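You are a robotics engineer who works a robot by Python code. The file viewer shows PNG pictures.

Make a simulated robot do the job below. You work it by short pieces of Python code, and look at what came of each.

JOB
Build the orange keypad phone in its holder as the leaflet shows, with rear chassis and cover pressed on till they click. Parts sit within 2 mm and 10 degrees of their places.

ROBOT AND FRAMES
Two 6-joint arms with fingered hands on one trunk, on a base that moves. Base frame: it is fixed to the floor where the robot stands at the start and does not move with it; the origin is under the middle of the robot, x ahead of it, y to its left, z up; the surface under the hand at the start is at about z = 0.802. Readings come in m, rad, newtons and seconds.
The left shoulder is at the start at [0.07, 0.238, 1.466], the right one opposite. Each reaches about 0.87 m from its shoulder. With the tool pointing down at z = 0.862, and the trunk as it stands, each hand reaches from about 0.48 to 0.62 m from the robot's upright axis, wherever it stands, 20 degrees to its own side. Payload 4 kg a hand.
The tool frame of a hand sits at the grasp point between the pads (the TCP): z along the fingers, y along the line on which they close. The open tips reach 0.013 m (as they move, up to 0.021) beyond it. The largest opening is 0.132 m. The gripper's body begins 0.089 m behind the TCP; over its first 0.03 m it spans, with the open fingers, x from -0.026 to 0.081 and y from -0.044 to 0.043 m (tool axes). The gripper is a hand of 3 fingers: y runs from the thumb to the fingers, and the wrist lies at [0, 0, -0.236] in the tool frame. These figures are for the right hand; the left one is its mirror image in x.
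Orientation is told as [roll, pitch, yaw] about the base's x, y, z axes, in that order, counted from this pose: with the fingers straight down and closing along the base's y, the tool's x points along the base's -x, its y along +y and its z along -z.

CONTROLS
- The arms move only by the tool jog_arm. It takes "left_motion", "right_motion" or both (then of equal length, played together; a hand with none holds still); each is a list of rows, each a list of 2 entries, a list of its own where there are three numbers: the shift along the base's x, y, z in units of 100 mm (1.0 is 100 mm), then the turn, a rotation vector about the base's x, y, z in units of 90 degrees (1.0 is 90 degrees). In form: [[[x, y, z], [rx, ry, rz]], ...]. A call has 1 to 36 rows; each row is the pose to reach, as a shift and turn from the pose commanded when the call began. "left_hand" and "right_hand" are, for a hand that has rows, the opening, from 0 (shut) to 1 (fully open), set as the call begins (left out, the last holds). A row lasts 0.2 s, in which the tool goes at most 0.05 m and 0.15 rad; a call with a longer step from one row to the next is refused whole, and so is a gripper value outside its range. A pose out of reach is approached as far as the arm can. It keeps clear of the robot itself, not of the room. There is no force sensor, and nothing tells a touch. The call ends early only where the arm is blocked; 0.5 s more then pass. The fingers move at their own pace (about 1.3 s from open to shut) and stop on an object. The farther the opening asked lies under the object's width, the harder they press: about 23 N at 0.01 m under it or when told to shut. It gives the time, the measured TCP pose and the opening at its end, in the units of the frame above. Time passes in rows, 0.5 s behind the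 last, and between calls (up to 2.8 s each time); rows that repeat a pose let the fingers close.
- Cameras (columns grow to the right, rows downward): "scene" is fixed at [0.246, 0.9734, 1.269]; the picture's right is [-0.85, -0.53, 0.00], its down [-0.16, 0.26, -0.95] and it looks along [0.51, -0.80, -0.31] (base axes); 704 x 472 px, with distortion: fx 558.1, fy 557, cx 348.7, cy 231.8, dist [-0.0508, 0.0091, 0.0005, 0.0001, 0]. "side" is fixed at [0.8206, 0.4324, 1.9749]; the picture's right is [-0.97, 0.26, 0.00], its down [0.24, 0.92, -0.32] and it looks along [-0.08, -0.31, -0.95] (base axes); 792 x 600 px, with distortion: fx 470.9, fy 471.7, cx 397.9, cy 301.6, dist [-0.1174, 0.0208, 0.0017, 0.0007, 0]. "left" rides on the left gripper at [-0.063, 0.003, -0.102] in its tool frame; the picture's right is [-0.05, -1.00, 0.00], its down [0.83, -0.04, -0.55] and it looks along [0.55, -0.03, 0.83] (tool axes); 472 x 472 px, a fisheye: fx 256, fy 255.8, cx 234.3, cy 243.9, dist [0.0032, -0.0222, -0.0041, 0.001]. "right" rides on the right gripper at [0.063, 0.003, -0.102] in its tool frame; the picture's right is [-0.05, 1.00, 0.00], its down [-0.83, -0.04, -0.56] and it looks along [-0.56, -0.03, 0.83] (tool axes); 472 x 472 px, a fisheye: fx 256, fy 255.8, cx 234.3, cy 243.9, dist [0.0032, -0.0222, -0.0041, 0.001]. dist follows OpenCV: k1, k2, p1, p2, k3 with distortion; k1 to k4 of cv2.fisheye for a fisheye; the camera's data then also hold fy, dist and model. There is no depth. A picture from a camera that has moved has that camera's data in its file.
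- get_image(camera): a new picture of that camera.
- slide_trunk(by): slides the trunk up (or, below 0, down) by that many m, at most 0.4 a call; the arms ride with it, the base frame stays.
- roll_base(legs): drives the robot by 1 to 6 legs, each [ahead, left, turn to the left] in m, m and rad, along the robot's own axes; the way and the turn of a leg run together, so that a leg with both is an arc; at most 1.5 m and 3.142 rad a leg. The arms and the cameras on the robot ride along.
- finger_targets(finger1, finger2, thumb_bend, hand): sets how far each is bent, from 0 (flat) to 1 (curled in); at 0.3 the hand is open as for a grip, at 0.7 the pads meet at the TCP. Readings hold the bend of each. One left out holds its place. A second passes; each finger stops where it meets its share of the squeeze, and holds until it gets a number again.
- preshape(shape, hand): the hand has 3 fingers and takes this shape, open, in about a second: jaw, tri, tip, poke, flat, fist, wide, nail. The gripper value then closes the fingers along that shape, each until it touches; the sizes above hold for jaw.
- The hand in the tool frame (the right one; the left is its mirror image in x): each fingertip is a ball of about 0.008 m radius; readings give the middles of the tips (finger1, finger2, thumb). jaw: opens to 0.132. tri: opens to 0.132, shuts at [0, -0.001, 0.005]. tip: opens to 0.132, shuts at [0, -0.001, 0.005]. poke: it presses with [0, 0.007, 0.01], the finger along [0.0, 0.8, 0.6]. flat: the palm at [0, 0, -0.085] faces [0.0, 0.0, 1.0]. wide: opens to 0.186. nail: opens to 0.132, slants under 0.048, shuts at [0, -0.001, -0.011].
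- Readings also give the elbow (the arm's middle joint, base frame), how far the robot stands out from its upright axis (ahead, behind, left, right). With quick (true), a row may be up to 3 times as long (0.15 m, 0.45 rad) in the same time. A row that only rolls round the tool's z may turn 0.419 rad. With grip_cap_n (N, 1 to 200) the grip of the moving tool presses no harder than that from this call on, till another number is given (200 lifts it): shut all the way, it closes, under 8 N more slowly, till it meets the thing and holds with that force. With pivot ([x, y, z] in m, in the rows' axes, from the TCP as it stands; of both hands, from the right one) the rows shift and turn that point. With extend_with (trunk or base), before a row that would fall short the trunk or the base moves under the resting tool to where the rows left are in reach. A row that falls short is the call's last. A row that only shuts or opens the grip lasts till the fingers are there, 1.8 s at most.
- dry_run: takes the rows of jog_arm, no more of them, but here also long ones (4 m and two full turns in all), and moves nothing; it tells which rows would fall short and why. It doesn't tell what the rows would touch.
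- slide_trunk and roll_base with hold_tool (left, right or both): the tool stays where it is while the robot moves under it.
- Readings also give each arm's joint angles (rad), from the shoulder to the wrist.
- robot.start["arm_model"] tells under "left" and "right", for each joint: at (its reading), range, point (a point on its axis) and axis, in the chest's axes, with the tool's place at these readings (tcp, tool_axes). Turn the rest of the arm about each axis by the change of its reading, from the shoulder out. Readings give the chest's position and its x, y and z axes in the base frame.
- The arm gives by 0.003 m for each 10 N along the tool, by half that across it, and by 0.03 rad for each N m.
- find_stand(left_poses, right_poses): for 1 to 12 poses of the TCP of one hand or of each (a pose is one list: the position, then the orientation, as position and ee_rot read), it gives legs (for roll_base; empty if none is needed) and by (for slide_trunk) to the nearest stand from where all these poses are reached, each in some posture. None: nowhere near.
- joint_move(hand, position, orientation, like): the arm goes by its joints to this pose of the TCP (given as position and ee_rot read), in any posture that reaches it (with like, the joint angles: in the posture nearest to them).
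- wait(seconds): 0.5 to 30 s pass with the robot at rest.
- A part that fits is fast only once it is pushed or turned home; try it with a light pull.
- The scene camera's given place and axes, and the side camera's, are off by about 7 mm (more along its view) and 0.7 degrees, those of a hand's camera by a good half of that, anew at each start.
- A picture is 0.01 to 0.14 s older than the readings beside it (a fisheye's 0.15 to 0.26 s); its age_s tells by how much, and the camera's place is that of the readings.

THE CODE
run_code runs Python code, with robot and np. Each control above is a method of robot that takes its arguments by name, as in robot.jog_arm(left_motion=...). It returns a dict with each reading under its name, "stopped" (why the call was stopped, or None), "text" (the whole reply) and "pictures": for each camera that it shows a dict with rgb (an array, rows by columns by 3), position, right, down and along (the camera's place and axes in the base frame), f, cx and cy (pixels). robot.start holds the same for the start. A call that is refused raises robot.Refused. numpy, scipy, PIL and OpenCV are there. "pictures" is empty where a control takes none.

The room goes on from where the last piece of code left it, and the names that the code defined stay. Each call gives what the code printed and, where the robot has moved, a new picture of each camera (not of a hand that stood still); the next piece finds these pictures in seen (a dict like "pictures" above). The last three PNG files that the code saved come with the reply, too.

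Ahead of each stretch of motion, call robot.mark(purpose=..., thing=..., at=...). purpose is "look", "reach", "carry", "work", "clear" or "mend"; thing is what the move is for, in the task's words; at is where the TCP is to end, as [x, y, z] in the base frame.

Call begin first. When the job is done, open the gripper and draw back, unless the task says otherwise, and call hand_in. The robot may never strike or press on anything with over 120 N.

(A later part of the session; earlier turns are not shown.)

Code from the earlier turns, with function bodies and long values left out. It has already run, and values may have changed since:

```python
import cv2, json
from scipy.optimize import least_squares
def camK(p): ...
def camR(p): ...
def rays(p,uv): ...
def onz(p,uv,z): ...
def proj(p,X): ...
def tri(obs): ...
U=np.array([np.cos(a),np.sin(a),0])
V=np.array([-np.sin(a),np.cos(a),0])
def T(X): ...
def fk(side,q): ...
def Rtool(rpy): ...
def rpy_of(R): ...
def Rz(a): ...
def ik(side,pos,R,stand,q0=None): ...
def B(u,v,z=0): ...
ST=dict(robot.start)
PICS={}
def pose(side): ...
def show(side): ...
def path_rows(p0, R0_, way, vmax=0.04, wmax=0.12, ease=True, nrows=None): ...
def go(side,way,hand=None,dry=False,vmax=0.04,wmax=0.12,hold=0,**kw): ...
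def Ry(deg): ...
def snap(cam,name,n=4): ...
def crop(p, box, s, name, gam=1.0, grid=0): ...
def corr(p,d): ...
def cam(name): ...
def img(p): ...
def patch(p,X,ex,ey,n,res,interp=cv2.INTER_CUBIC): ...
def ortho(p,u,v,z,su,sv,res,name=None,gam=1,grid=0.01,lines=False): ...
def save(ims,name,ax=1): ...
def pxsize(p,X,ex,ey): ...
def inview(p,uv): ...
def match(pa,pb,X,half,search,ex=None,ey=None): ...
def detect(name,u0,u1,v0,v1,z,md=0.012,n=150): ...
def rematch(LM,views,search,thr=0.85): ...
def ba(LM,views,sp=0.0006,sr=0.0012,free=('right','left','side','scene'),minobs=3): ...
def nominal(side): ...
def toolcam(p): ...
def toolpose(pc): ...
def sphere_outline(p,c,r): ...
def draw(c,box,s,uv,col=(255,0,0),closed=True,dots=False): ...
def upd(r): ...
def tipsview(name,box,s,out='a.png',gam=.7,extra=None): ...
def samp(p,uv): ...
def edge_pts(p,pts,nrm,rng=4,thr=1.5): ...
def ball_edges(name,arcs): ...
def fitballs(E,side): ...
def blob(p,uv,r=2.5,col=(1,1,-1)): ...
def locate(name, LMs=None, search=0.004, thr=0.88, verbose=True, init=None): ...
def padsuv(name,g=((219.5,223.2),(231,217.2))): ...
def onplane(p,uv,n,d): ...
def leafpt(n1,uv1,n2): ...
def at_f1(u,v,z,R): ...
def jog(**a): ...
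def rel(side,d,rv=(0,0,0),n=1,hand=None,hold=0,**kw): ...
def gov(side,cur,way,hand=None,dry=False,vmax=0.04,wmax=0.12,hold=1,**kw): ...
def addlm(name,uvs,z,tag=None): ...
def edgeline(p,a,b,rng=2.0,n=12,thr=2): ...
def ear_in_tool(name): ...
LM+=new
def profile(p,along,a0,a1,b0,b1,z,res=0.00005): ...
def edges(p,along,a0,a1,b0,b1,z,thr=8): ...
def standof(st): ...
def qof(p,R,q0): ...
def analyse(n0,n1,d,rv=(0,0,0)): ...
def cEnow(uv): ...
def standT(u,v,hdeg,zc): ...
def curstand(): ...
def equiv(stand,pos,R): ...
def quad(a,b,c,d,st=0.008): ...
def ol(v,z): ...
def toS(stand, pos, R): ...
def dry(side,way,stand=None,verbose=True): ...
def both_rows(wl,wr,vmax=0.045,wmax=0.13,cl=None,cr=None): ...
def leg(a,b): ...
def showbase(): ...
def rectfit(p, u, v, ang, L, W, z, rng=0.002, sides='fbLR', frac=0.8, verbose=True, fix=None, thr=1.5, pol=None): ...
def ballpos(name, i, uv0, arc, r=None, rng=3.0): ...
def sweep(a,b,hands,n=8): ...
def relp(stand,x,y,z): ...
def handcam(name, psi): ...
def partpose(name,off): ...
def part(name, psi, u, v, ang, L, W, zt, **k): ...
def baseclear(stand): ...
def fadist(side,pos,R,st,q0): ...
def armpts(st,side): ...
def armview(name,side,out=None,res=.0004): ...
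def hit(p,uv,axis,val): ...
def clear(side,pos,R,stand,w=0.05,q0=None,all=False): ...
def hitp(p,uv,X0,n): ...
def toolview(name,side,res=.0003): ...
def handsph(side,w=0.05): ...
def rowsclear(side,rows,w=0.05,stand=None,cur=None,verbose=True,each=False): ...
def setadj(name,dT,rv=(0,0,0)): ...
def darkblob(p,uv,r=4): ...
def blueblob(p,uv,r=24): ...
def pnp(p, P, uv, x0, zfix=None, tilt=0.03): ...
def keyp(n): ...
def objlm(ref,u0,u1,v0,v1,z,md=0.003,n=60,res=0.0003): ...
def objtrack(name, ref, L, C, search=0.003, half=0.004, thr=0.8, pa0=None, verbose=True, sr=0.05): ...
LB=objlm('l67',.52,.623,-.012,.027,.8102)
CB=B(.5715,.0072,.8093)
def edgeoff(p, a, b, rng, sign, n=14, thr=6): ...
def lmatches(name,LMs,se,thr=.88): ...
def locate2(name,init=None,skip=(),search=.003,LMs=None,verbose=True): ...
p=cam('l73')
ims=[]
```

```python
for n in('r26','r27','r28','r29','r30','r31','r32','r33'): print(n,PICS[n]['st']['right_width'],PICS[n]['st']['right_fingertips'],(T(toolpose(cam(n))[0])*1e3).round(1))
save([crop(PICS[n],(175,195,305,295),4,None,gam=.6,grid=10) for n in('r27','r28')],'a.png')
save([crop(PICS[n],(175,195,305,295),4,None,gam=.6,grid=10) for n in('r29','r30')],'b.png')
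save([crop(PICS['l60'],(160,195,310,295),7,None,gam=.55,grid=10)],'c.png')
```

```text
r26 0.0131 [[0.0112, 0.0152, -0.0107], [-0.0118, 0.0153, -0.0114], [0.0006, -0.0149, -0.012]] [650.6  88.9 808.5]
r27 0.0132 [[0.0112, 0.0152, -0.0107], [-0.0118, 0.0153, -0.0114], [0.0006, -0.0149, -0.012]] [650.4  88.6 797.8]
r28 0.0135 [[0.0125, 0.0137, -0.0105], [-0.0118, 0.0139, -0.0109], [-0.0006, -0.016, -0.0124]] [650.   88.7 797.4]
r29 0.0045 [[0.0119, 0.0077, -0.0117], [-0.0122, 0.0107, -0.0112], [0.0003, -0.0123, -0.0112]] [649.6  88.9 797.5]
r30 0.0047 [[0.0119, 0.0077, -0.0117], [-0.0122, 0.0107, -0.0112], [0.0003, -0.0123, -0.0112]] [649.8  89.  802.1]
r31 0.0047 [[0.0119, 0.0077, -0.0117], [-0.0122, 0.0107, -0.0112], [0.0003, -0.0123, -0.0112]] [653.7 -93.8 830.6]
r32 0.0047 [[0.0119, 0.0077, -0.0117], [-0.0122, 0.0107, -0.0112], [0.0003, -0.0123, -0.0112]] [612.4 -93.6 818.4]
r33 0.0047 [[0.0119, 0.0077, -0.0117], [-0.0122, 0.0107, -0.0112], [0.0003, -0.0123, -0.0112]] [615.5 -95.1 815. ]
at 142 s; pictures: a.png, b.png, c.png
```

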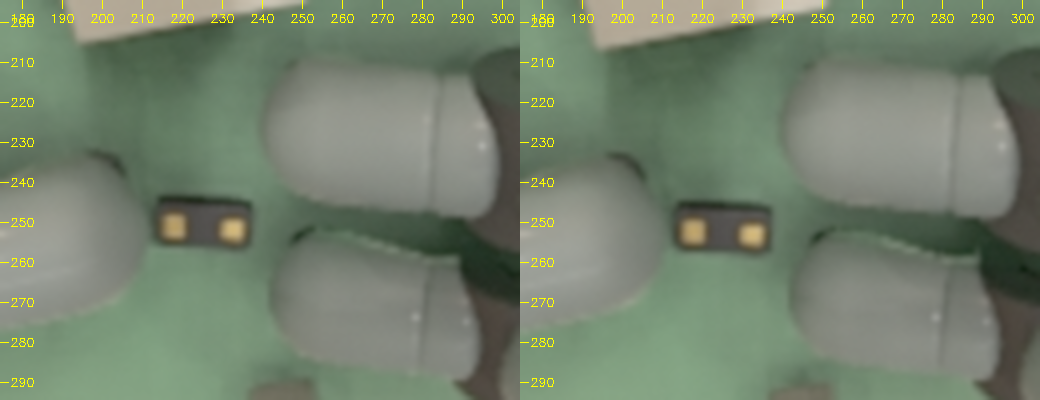

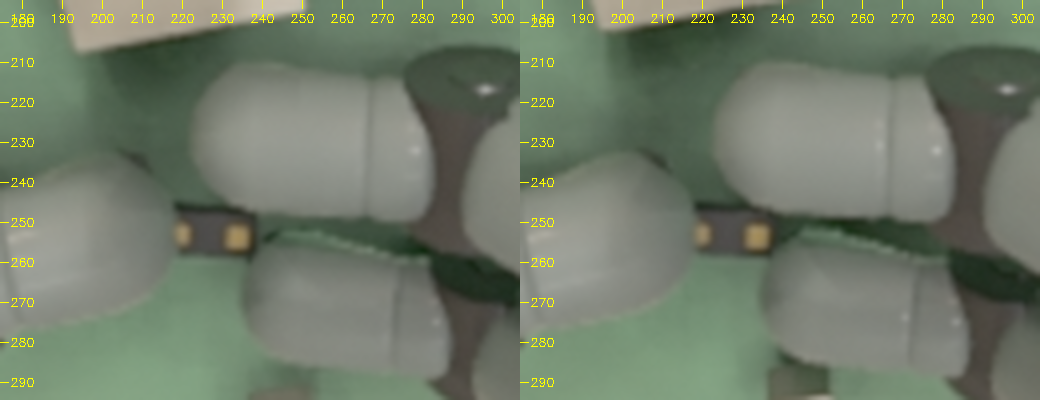

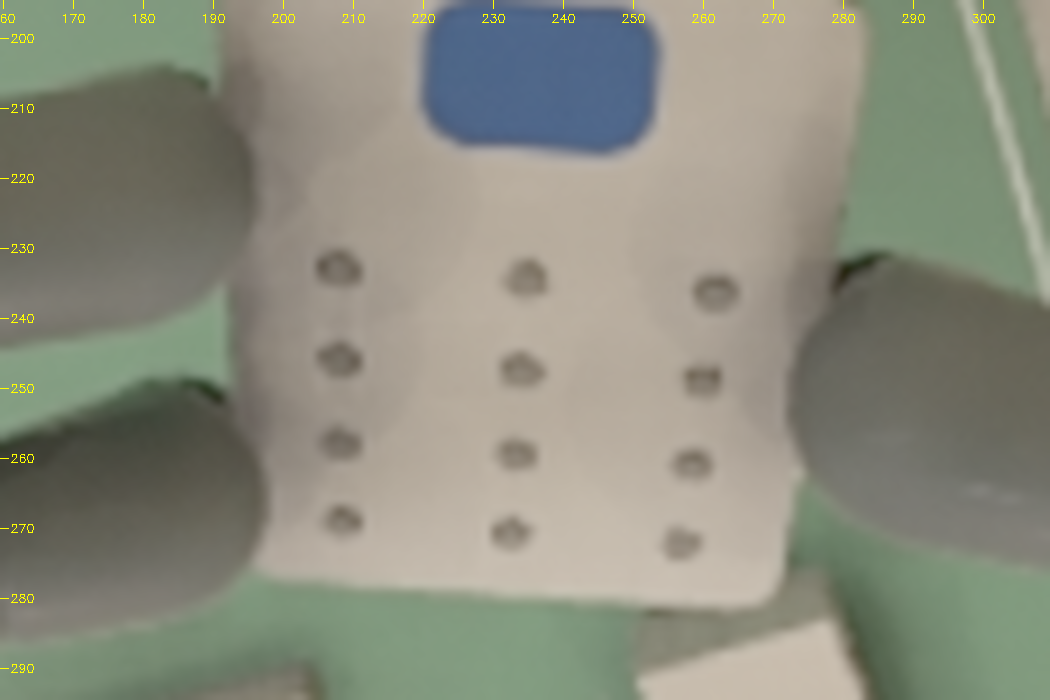

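```python
cur=toolpose(cam('l73'))
# the board in the housing gives new landmarks
LB2=objlm('l73',.52,.623,-.112,-.0745,.817,n=70)
for l in LB2:
    t=T(l['X']); l['tag']='board2'
    if .55<t[0]<.59 and (t[1]<-.106 or t[1]>-.077): l['gone']=True
robot.mark(purpose='clear',thing='board',at=(cur[0]+[0,0,.02]).tolist())
rows=[[[0,0,0],[0,0,0]],[[0,0,.04],[0,0,0]],[[0,0,.13],[0,0,0]],[[0,0,.2],[0,0,0]]]
jog(left_motion=rows,left_hand=.30); show('left')
snap('left','l74'); locate2('l74',init='l73'); objtrack('l74','l73',LB2,B(.5714,-.0934,.8161),pa0=cam('l74'))
ortho(cam('l74'),.572,-.093,.8165,.13,.07,.00013,'a.png',gam=.7,grid=.005)
```

```text
left pos [ 0.5125 -0.2688  0.8348] T [ 0.5718 -0.0893  0.8348] rpy [  0.1  -0.3 -18.4] w 0.0401 q [0.033, -0.002, 0.0, 1.318, -0.005, -1.346, 2.271] base [0.0963, -0.0452, -1.022] chest 1.4884 t 143.8
h_far -0.17  h_near -0.04  h_L1 -0.00  h_L2 -0.13  h_R1 0.01  h_R2 -0.09  p_far 0.55  p_near 0.11  p_L1 0.01  p_L2 0.07  p_R1 0.18  p_R2 0.00  
 l74 pts 21 adj [ 0.003  -0.0018  0.0027 -0.004  -0.0002 -0.0031] tool T [572.71 -92.82 832.57] rp [-0.18 -0.36] psi 0.33
l74 n 54 med 0.15 centre [571.27 -92.87 816.06] rot(u,v,z) [ 0.44 -0.19 -0.37] in tool [ 1.53  0.01 16.51]
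at 144 s; pictures: scene, left, side, a.png
```

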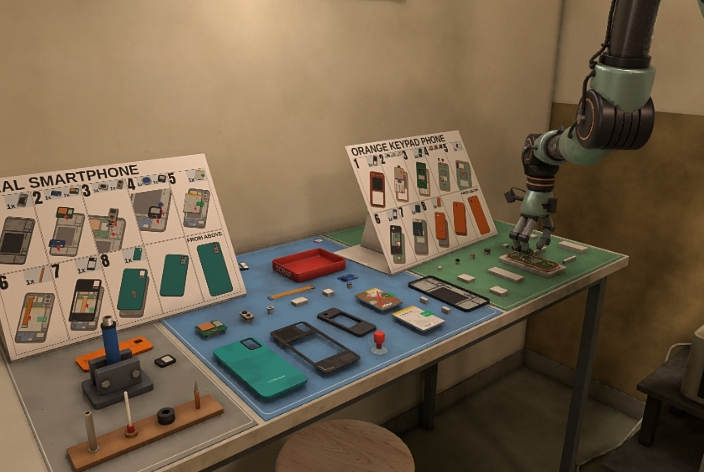

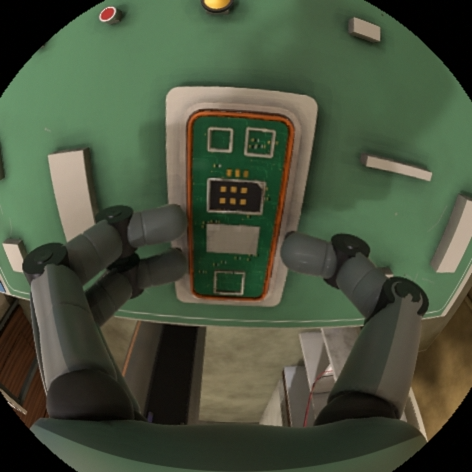

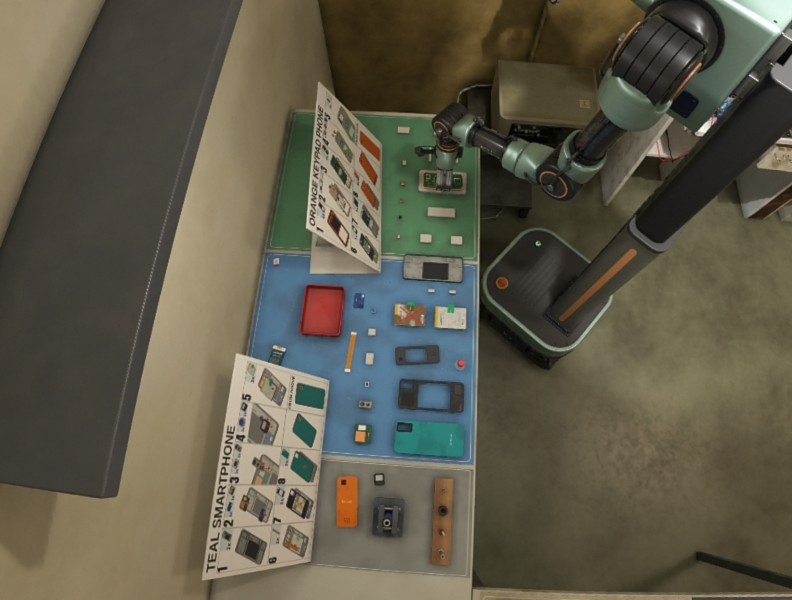

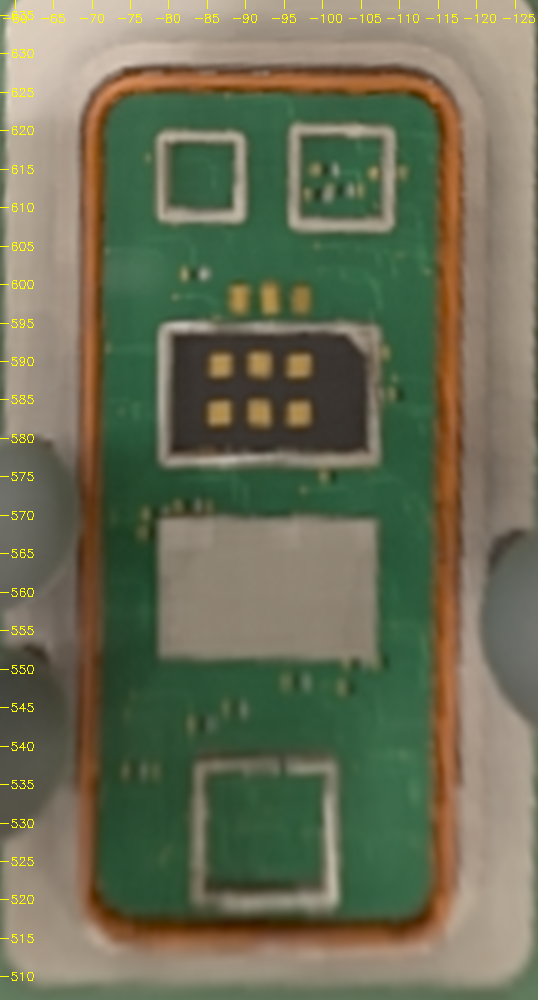

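```python
LM.extend([dict(l,tag='board2') for l in objlm('l74',.52,.623,-.112,-.0745,.817,n=60)])
cur=toolpose(cam('l74'))
robot.mark(purpose='reach',thing='speaker',at=B(.6935,-.0793,.806).tolist())
way=[(B(.675,-.082,.832),Ry(0)),(B(.6935,-.0793,.822),Ry(0))]
gov('left',cur,way,hand=.12,vmax=.025,hold=3); print(ST['left_fingertips'])
snap('left','l75'); locate2('l75',init='l74',search=.004)
crop(PICS['l75'],(150,160,330,300),6,'a.png',gam=.6,grid=10)
```

```text
left pos [ 0.6306 -0.2985  0.8227] T [ 0.6932 -0.0794  0.8227] rpy [ -0.1   0.5 -18.4] w 0.0168 q [0.41, 0.152, 0.0, 0.75, 0.157, -1.175, 2.147] base [0.0963, -0.0452, -1.022] chest 1.4884 t 145.9
[[-0.0116, 0.0166, -0.0109], [0.0118, 0.0161, -0.0117], [0.0003, -0.0179, -0.0123]]
h_far -0.02  h_L1 0.02  h_L2 -0.24  h_R1 0.00  h_R2 0.06  p_near -0.00  p_L1 0.16  p_L2 -0.56  p_R1 -0.22  p_R2 -0.28  
 l75 pts 48 adj [ 0.0021 -0.0005  0.0027 -0.0001 -0.0037 -0.0014] tool T [694.07 -80.71 822.13] rp [-0.12  0.51] psi 0.29
at 146 s; pictures: scene, left, side, a.png
```

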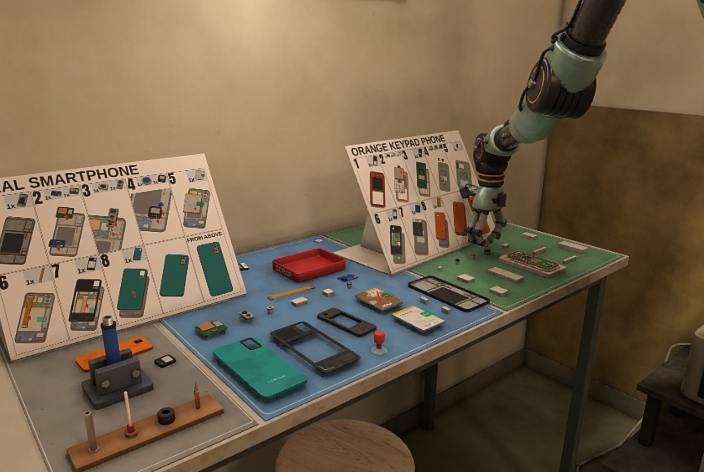

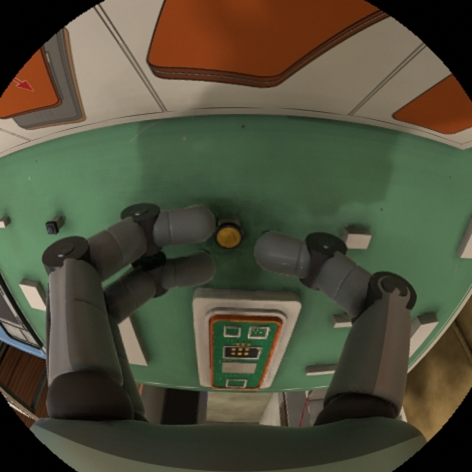

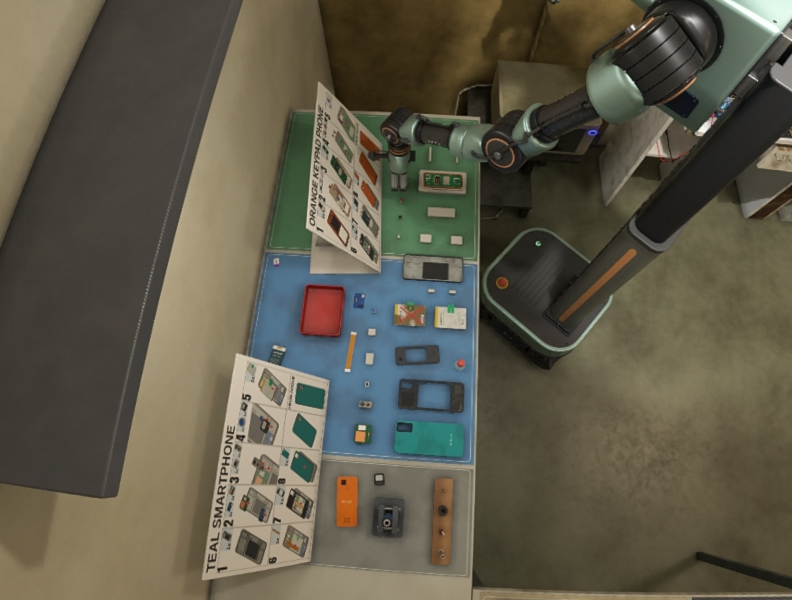

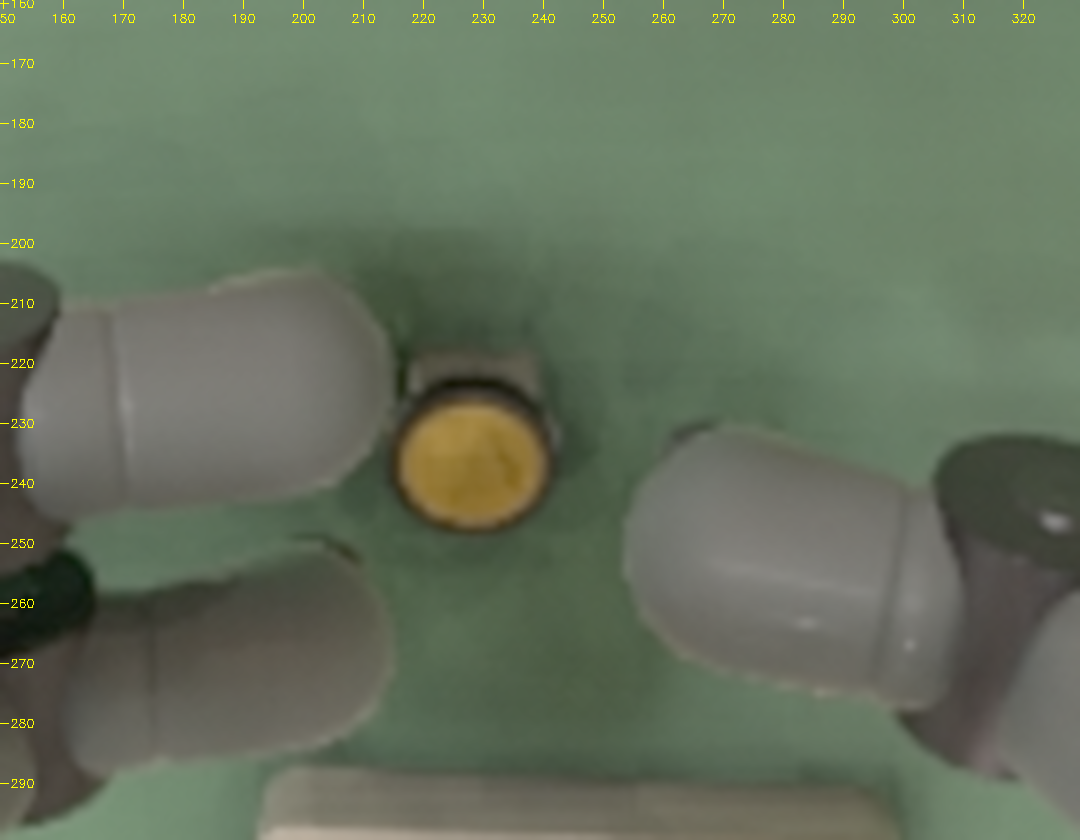

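```python
def discfit(p,u,v,z,r,col,rng=.0015,arc=(0,360),fixr=False,thr=8,verbose=False):
    x=np.array([u,v,r])
    for it in range(3):
        a=np.radians(np.arange(arc[0],arc[1],7.5)); n=np.c_[np.cos(a),np.sin(a)]; s=np.linspace(-1,1,41)*(rng if it==0 else rng*.6)
        G=x[:2]+n[:,None,:]*(x[2]+s)[None,:,None]; X=G[...,:1]*U+G[...,1:]*V+[0,0,z]; uv=proj(p,X.reshape(-1,3)).reshape(len(a),41,2)
        g=-np.gradient(samp(p,uv)@np.array(col,float),s*1000,axis=1); g=cv2.GaussianBlur(g.astype(np.float32),(5,1),0); k=g.argmax(1); ok=(k>1)&(k<39)&(g.max(1)>thr)&inview(p,uv).all(1)
        Q=G[np.arange(len(a)),k][ok]
        if len(Q)<6: return None
        s_=least_squares(lambda y:np.r_[(np.linalg.norm(Q-y[:2],axis=1)-y[2])/.0001,(y[2]-r)/(1e-5 if fixr else .002)],x,loss='cauchy',x_scale=1e-3); x=s_.x
    n_=int((np.abs(s_.fun[:-1])<1.5).sum())
    if verbose: print('disc',(x*1e3).round(2),'z',z,'n',n_)
    return x,n_
def tridisc(names,u,v,z,r,col,**k):
    obs=[]
    for n in names:
        p=cam(n); d=discfit(p,u,v,z,r,col,**k)
        if d and d[1]>=12: obs.append((p,proj(p,B(d[0][0],d[0][1],z)))); print(' ',n,(d[0]*1e3).round(2),d[1],'cam',T(p['position']).round(3))
    X,e=tri(obs); print((T(X)*1e3).round(2),np.round(e,2).tolist()); return T(X)
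GOLDC=(1,.5,-.8)
SP=tridisc(['l75','l74','l69','l70','l66','r3b','r4','r5','r31','l48','l53'],.6875,-.0793,.8105,.0065,GOLDC)
for z in(.810,.811): discfit(cam('l75'),.6875,-.0793,z,.0074,(-.3,-1,-.3),arc=(100,260),rng=.001,verbose=True)
ortho(cam('l75'),.6875,-.0793,.8105,.03,.03,.00004,'a.png',gam=.6,grid=.002)
```

```text
l75 [685.47 -78.57   6.16] 45 cam [ 0.757 -0.078  0.924]
  l74 [686.97 -78.36   5.92] 18 cam [ 0.634 -0.09   0.935]
  r3b [687.07 -79.37   5.96] 31 cam [0.592 0.091 1.003]
  r4 [686.82 -80.26   6.06] 31 cam [0.639 0.123 0.94 ]
  r5 [686.89 -80.37   5.82] 23 cam [0.636 0.127 0.925]
  l53 [687.51 -77.32   6.06] 23 cam [ 0.596 -0.157  0.958]
[686.42 -78.33 811.8 ] [[-0.4, -0.2], [-0.3, 0.0], [-0.1, 0.0], [0.0, 0.1], [-0.1, 0.2], [0.2, -0.4]]
disc [688.8  -79.07   8.28] z 0.81 n 5
disc [684.85 -80.19   5.71] z 0.811 n 9
at 146 s; pictures: a.png
```

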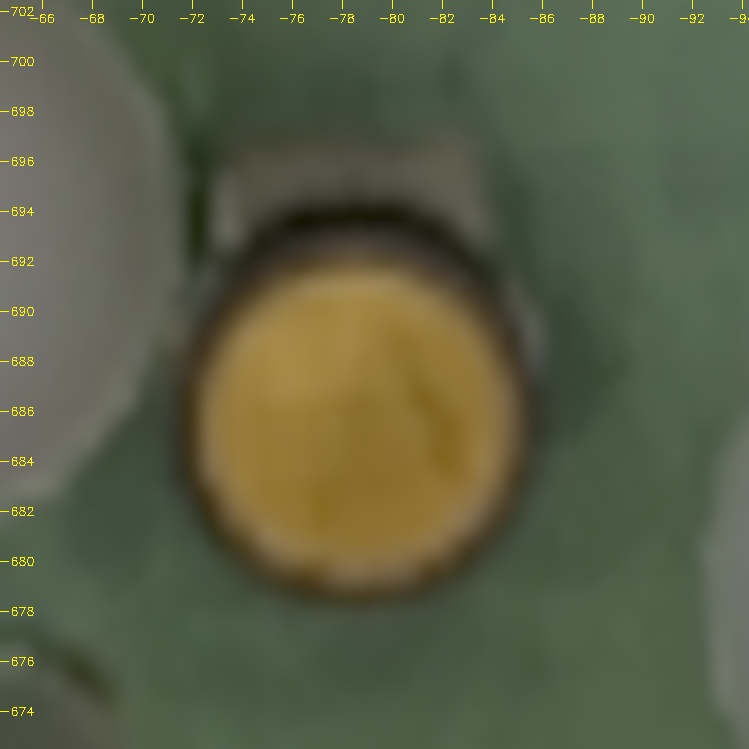

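```python
LM.extend([dict(l,tag='near') for l in [dict(ref='l75',uv=np.array(uv,float),X=onz(cam('l75'),np.array(uv,float),z),obs={'l75':np.array(uv,float)},ok=True) for uv,z in [((243.5,126.5),.8001),((382,209),.8001),((348,235),.8073),((368,236),.8073),((345,247),.8073),((365,248),.8073)]]])
cur=toolpose(cam('l75'))
gov('left',cur,[(B(.6925,-.0783,.813),Ry(0)),(B(.6923,-.0782,.8060),Ry(0))],vmax=.007,hold=3); print(ST['left_fingertips'])
snap('left','l76'); locate2('l76',init='l75')
def intool(name,u,v,z):
    tp,tR=toolpose(cam(name)); o=(B(u,v,z)-tp)@tR*1e3; print('in tool',o.round(2)); return o
d=discfit(cam('l76'),.6863,-.0785,.8118,.0061,GOLDC,verbose=True); intool('l76',d[0][0],d[0][1],.8118)
save([crop(PICS[n],(175,195,305,295),4,None,gam=.6,grid=10) for n in('l75','l76')],'a.png')
```

```text
left pos [ 0.632  -0.2946  0.807 ] T [ 0.6932 -0.0752  0.807 ] rpy [  0.2   0.  -18.9] w 0.0168 q [0.438, 0.147, 0.0, 0.649, 0.148, -1.096, 2.129] base [0.0963, -0.0452, -1.022] chest 1.4884 t 147.4
[[-0.0116, 0.0166, -0.0109], [0.0118, 0.0161, -0.0117], [0.0003, -0.0179, -0.0123]]
h_far -0.03  h_L1 -0.12  h_L2 -0.18  h_R1 0.05  h_R2 0.17  p_near -0.11  p_L1 0.23  p_L2 0.32  p_R1 -0.19  p_R2 -0.48  
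 l76 pts 41 adj [ 0.0022 -0.0012  0.0016 -0.0013  0.0002 -0.0009] tool T [692.89 -77.01 806.09] rp [0.08 0.07] psi -0.19
disc [686.26 -78.61   6.05] z 0.8118 n 46
in tool [ 6.63 -1.6  -5.71]
at 147 s; pictures: scene, left, side, a.png
```

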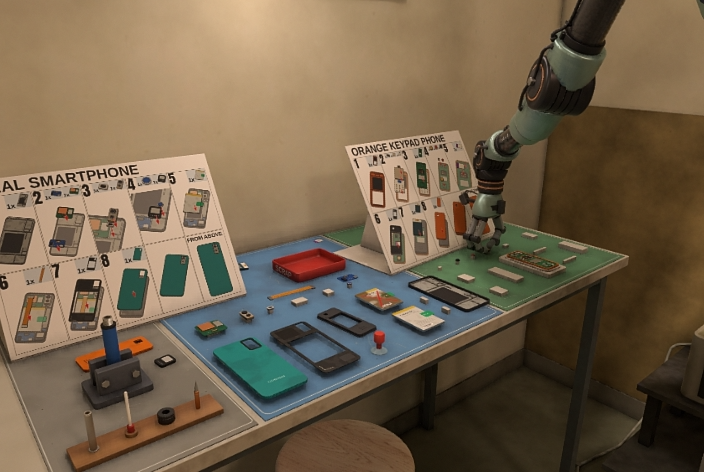

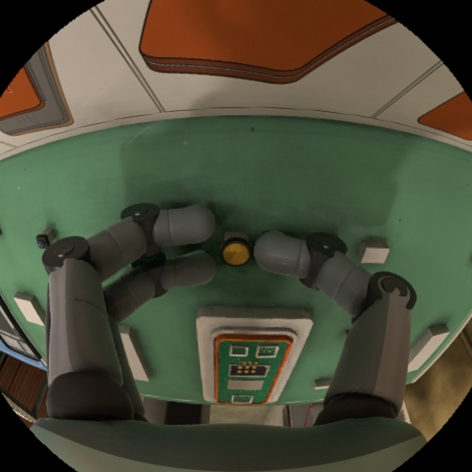

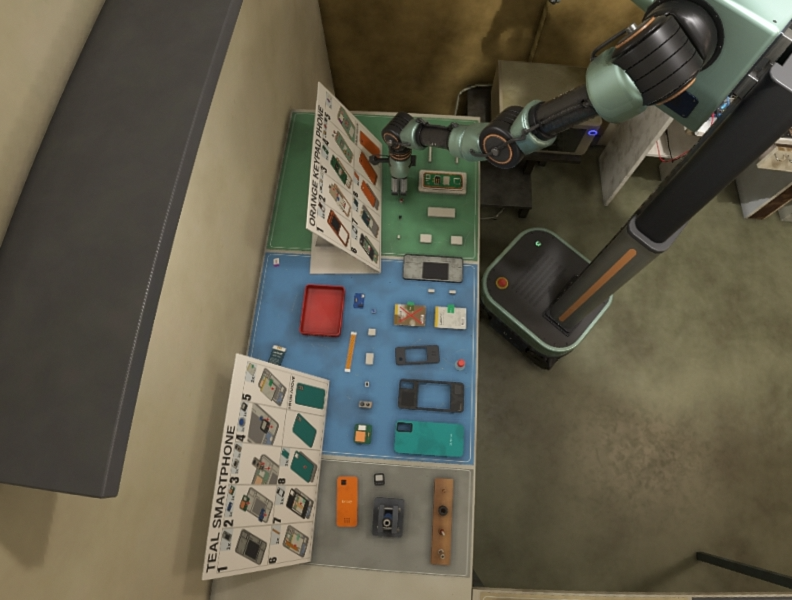

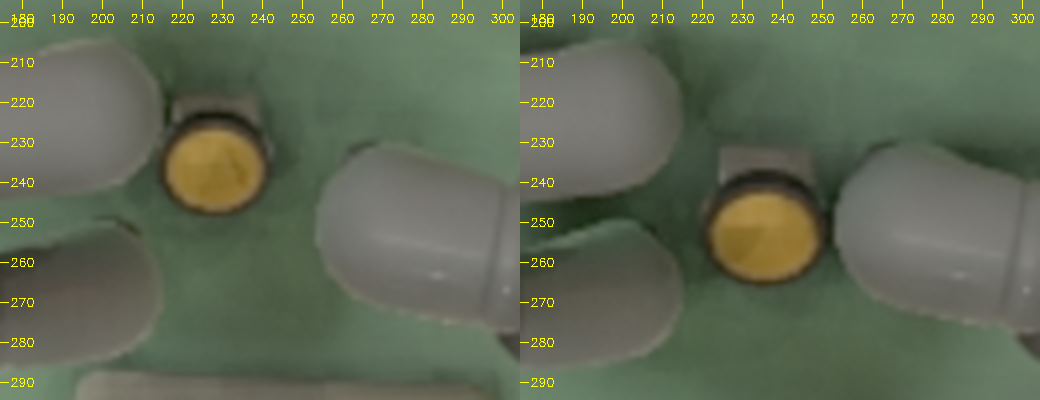

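```python
rel('left',B(-.0006,-.0010,0),hand=0.0,hold=6,grip_cap_n=3); print(ST['left_fingertips'])
snap('left','l77'); locate2('l77',init='l76')
d=discfit(cam('l77'),.6863,-.0785,.8118,.0061,GOLDC,verbose=True); intool('l77',d[0][0],d[0][1],.8118)
save([crop(PICS[n],(175,195,305,295),4,None,gam=.6,grid=10) for n in('l76','l77')],'a.png')
```

```text
left pos [ 0.6307 -0.2955  0.8069] T [ 0.6923 -0.0765  0.8069] rpy [  0.2   0.  -18.9] w 0.0045 q [0.44, 0.145, 0.0, 0.648, 0.145, -1.094, 2.131] base [0.0963, -0.0452, -1.022] chest 1.4884 t 149.0
[[-0.0116, 0.005, -0.011], [0.0119, 0.0117, -0.0112], [-0.0006, -0.0136, -0.0119]]
h_far 0.04  h_L1 -0.08  h_L2 -0.22  h_R1 0.06  h_R2 0.14  p_L1 0.18  p_L2 0.13  p_R1 -0.14  p_R2 -0.49  
 l77 pts 49 adj [ 0.0008 -0.      0.0016 -0.0024 -0.0016 -0.0031] tool T [692.44 -78.19 806.01] rp [ 0.03 -0.03] psi -0.2
disc [685.83 -78.9    6.02] z 0.8118 n 33
in tool [ 6.61 -0.73 -5.79]
at 149 s; pictures: scene, left, side, a.png
```

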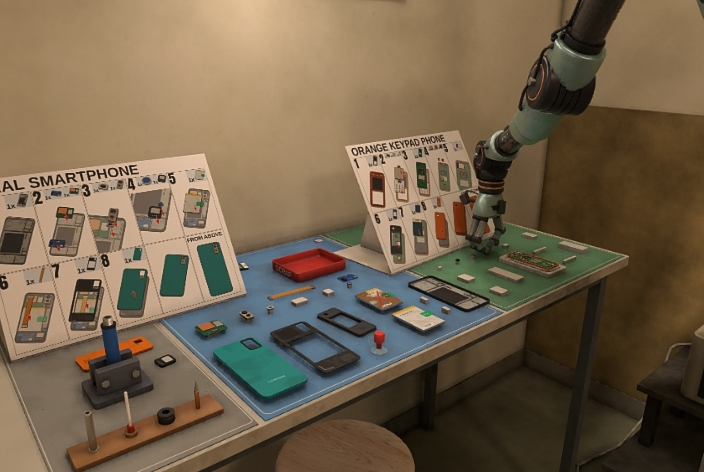

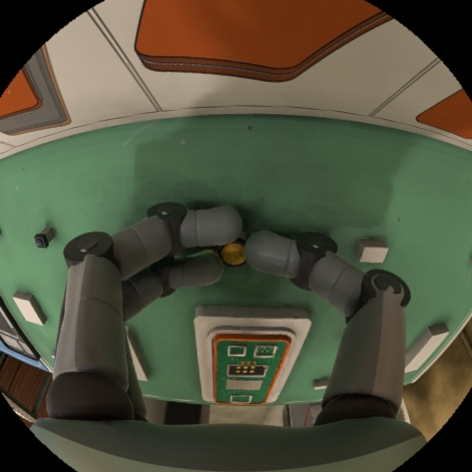

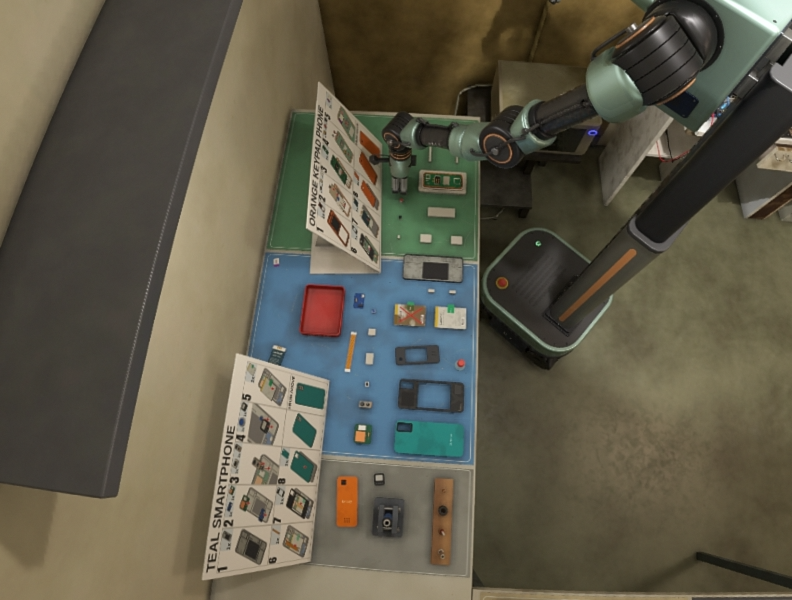

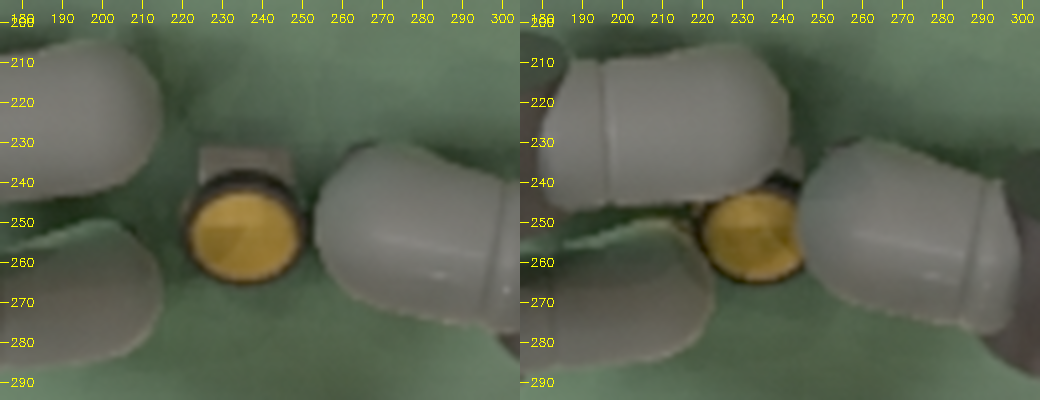

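```python
robot.mark(purpose='carry',thing='speaker',at=B(.5365,-.092,.816).tolist())
rel('left',[0,0,.018],n=3,hold=2); print(ST['left_fingertips'])
snap('left','l78'); locate2('l78',init='l77')
for n in('l77','l78'): discfit(handcam(n,0),-.0066,-.0007,.0058,.00605,GOLDC,verbose=True)
save([crop(PICS[n],(175,195,305,295),4,None,gam=.6,grid=10) for n in('l77','l78')],'a.png')
```

```text
left pos [ 0.631  -0.295   0.8266] T [ 0.6924 -0.0759  0.8266] rpy [  0.2   0.  -18.9] w 0.0037 q [0.379, 0.152, 0.0, 0.81, 0.15, -1.196, 2.149] base [0.0963, -0.0452, -1.022] chest 1.4884 t 150.1
[[-0.0121, 0.0039, -0.0107], [0.0124, 0.0116, -0.0098], [-0.0006, -0.0136, -0.0119]]
h_far 0.01  h_L1 -0.01  h_L2 -0.21  h_R1 0.04  h_R2 0.05  p_L1 0.30  p_L2 -0.12  p_R1 -0.24  p_R2 -0.34  
 l78 pts 55 adj [ 0.0012 -0.0008  0.0032 -0.0014 -0.0003 -0.0028] tool T [691.84 -77.84 824.58] rp [ 0.03 -0.07] psi -0.21
disc [-6.59 -0.73  6.03] z 0.0058 n 34
disc [-6.34 -0.71  5.98] z 0.0058 n 26
at 150 s; pictures: scene, left, side, a.png
```

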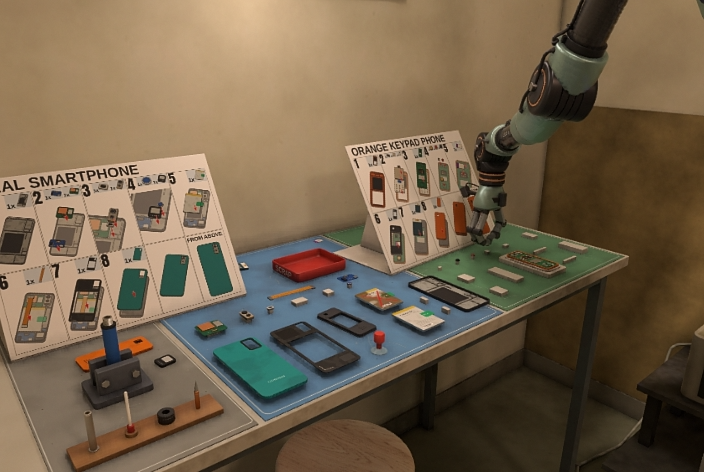

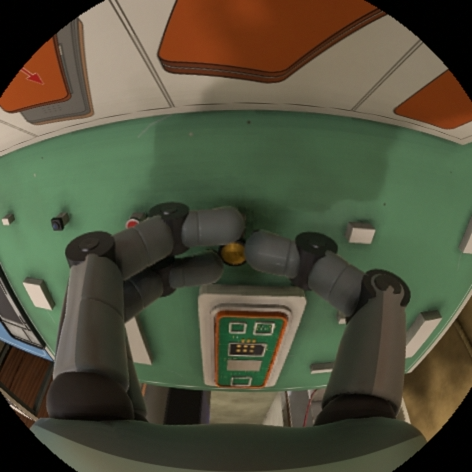

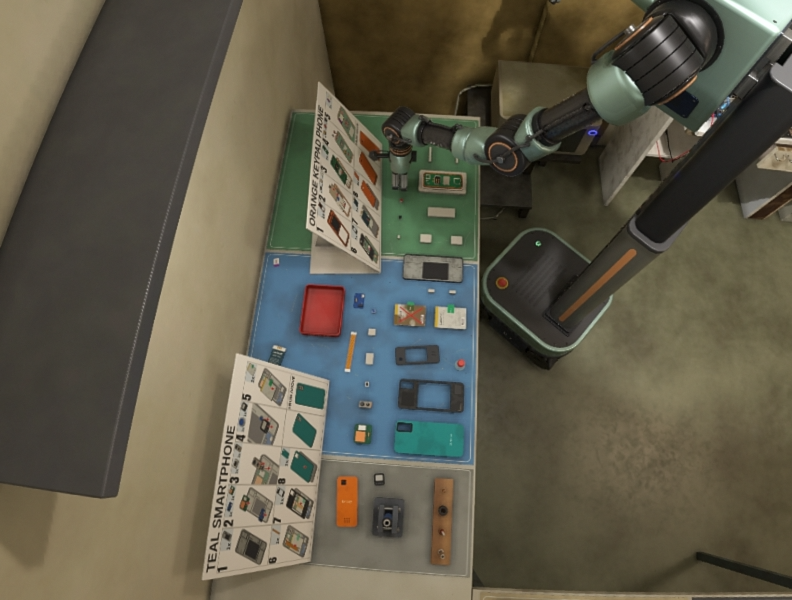

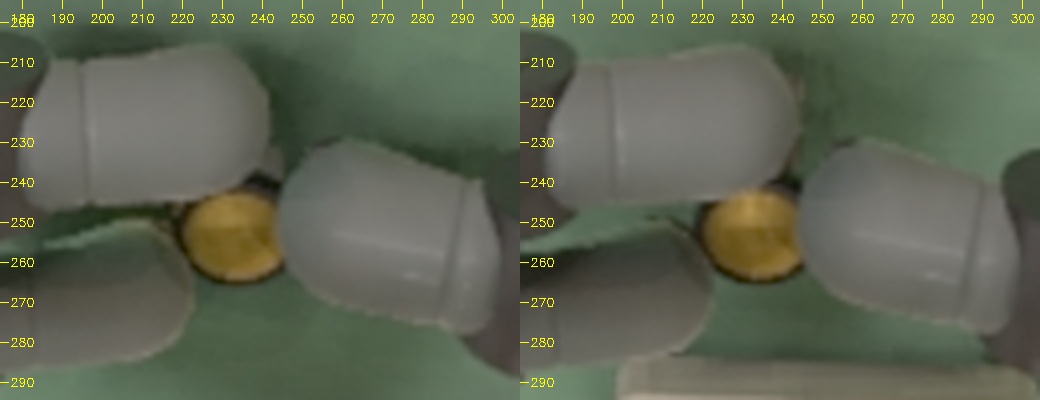

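```python
cur=toolpose(cam('l78'))
way=[(B(.67,-.081,.829),Ry(0)),(B(.556,-.0915,.828),Ry(0)),(B(.5363,-.0918,.8205),Ry(0))]
gov('left',cur,way,vmax=.03,hold=3)
snap('left','l79'); locate2('l79',init='l74',skip=('p_far',))
def held_disc(n,z,r,col,u=-.0065,v=-.0007,psi=0,**k):
    d=discfit(handcam(n,psi),u,v,z,r,col,verbose=True,**k)[0]; tp,tR=toolpose(cam(n)); X=T(tp+tR@(Ry(psi).T@B(d[0],d[1],z))); print('part at',(X*1e3).round(2)); return X
held_disc('l79',.0055,.00605,GOLDC)
objtrack('l79','l74',[l for l in LM if l.get('tag')=='board2'],B(.57127,-.09287,.81606),pa0=cam('l79'))
ortho(cam('l79'),.535,-.093,.8182,.06,.06,.00007,'a.png',gam=.6,grid=.005)
```

```text
left pos [ 0.4787 -0.2573  0.8206] T [ 0.5361 -0.0893  0.8206] rpy [  0.2   0.  -18.9] w 0.0037 q [-0.038, -0.058, 0.0, 1.344, -0.063, -1.307, 2.274] base [0.0964, -0.0452, -1.022] chest 1.4893 t 152.2
h_far -0.10  h_near -0.08  h_L1 0.07  h_L2 -0.07  h_R1 0.01  h_R2 0.10  p_near -0.09  p_L1 0.00  p_L2 -0.12  p_R1 0.15  p_R2 0.01  
 l79 pts 58 adj [ 0.0021 -0.0003  0.0025 -0.0066  0.001  -0.0022] tool T [535.57 -91.59 819.81] rp [ 0.1  -0.33] psi -0.21
disc [-6.37 -0.84  6.02] z 0.0055 n 27
part at [529.17 -92.42 825.27]
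l79 n 43 med 0.20 centre [571.28 -92.84 816.18] rot(u,v,z) [-0.07 -0.51 -0.01] in tool [-35.7   -1.12   3.84]
at 152 s; pictures: scene, left, side, a.png
```

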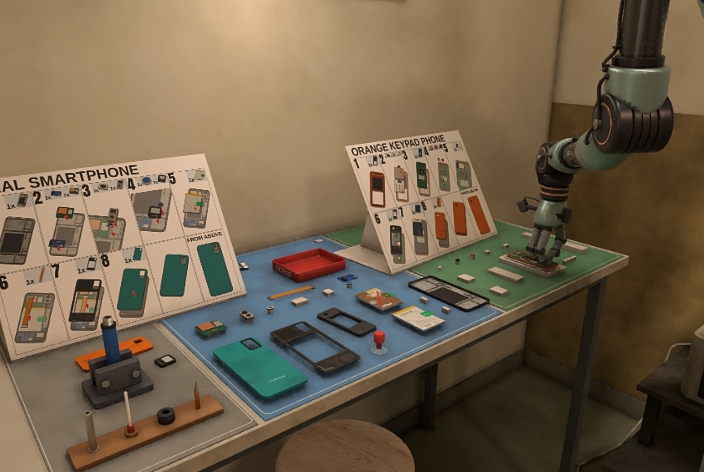

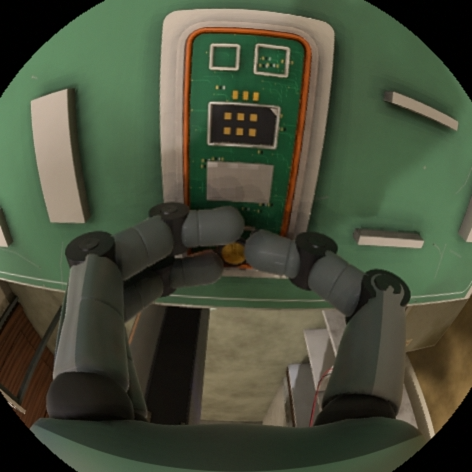

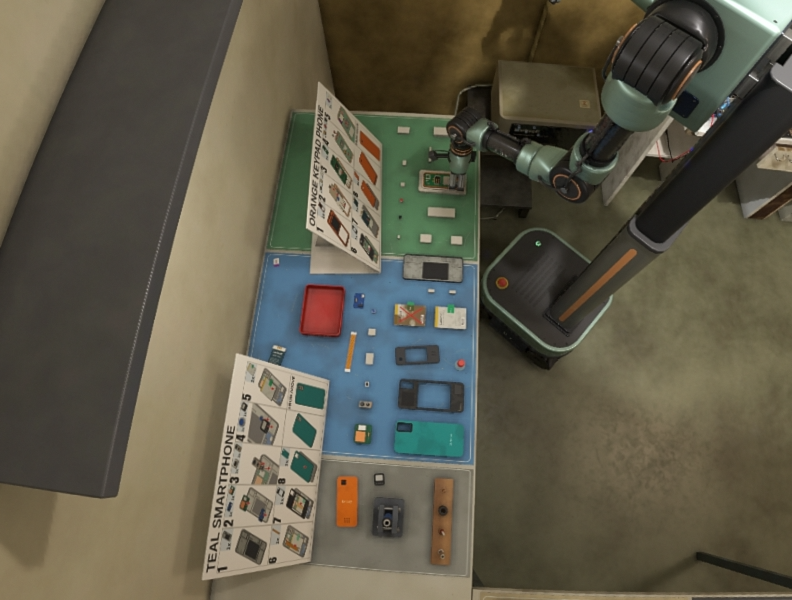

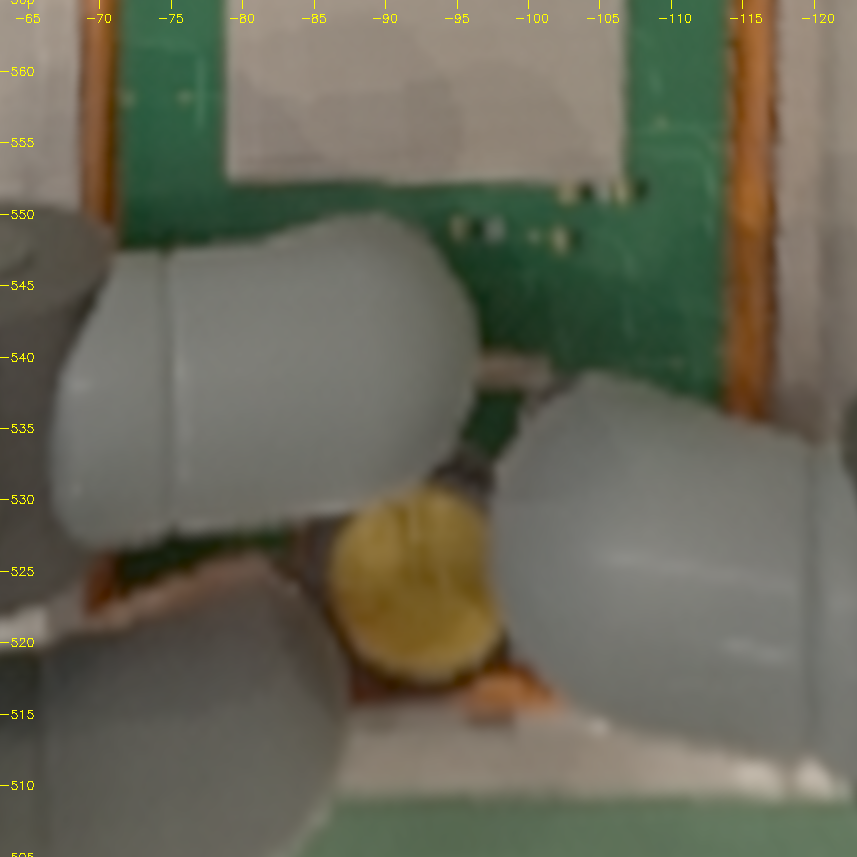

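```python
rel('left',B(.0006,0,-.0042),n=2,hold=2)
snap('left','l80'); locate2('l80',init='l79',skip=('p_far',)); held_disc('l80',.0055,.00605,GOLDC)
ortho(cam('l80'),.535,-.093,.8182,.05,.05,.00007,'a.png',gam=.6,grid=.005)
```

```text
left pos [ 0.4796 -0.2576  0.8165] T [ 0.537  -0.0893  0.8165] rpy [  0.2   0.  -18.9] w 0.0038 q [-0.028, -0.056, 0.0, 1.321, -0.061, -1.293, 2.276] base [0.0963, -0.0452, -1.022] chest 1.4893 t 153.1
h_far -0.12  h_near -0.10  h_L1 0.12  h_L2 -0.11  h_R1 0.05  h_R2 -0.00  p_near 0.06  p_L1 -0.02  p_L2 -0.08  p_R1 0.11  p_R2 -0.06  
 l80 pts 56 adj [ 0.0017  0.0001  0.0022 -0.006  -0.0009 -0.0034] tool T [536.86 -92.01 815.8 ] rp [ 0.08 -0.25] psi -0.29
disc [-6.45 -0.92  6.  ] z 0.0055 n 23
part at [530.37 -92.91 821.28]
at 153 s; pictures: scene, left, side, a.png
```

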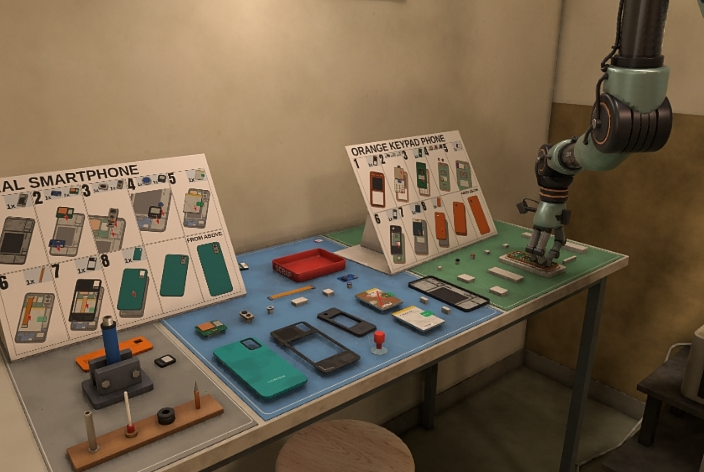

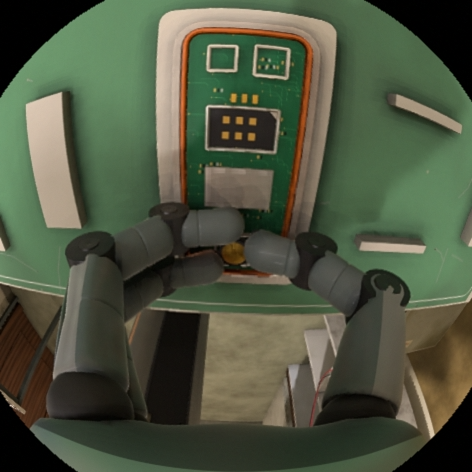

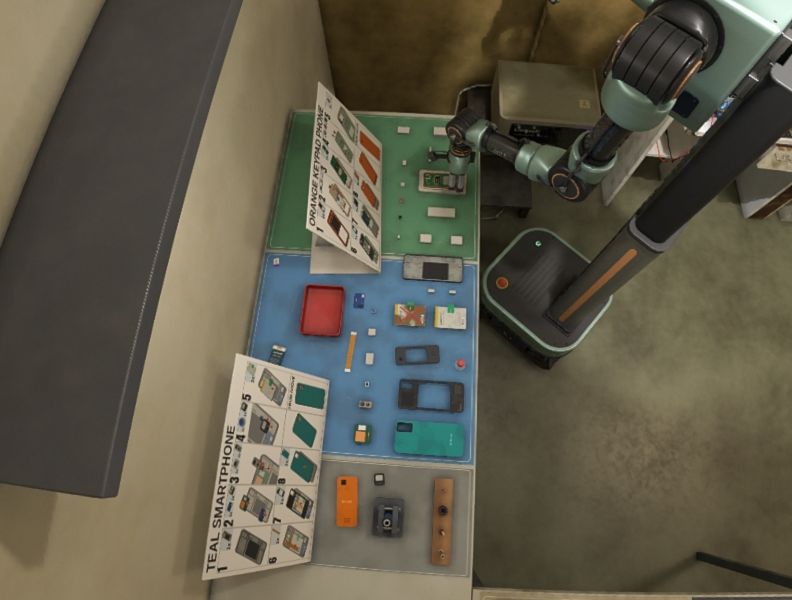

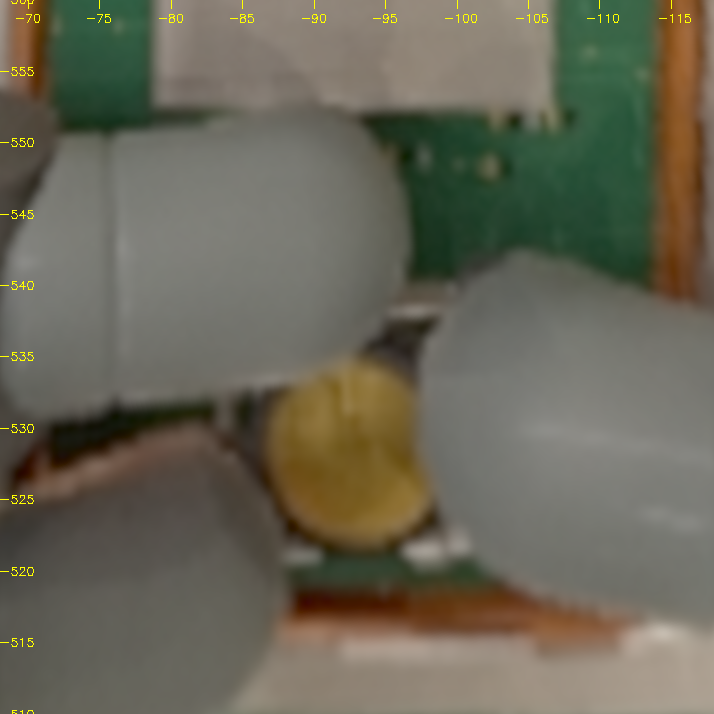

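```python
robot.mark(purpose='clear',thing='speaker',at=B(.537,-.092,.83).tolist())
rel('left',[0,0,0],hand=0.105,hold=3)
snap('left','l81'); locate2('l81',init='l80',skip=('p_far',))
for z in(.8200,.8206,.8212): discfit(cam('l81'),.530,-.0925,z,.00605,GOLDC,verbose=True)
ortho(cam('l81'),.535,-.093,.8182,.05,.05,.00007,'a.png',gam=.6,grid=.005)
```

```text
left pos [ 0.4797 -0.2586  0.8164] T [ 0.5374 -0.0902  0.8164] rpy [  0.2   0.  -18.9] w 0.0133 q [-0.03, -0.054, 0.0, 1.323, -0.059, -1.293, 2.276] base [0.0963, -0.0452, -1.022] chest 1.4893 t 154.7
h_far -0.14  h_near -0.14  h_L1 0.13  h_L2 -0.07  h_R1 -0.03  h_R2 -0.06  p_near 0.15  p_L1 0.07  p_L2 0.03  p_R1 0.00  p_R2 -0.07  
 l81 pts 56 adj [ 0.0025  0.0015  0.0025 -0.0053 -0.0051 -0.0071] tool T [536.72 -91.39 815.82] rp [-0.28 -0.27] psi -0.23
disc [530.36 -92.92   5.98] z 0.82 n 47
disc [530.77 -92.9    5.95] z 0.8206 n 46
disc [531.18 -92.87   5.91] z 0.8212 n 47
at 155 s; pictures: scene, left, side, a.png
```

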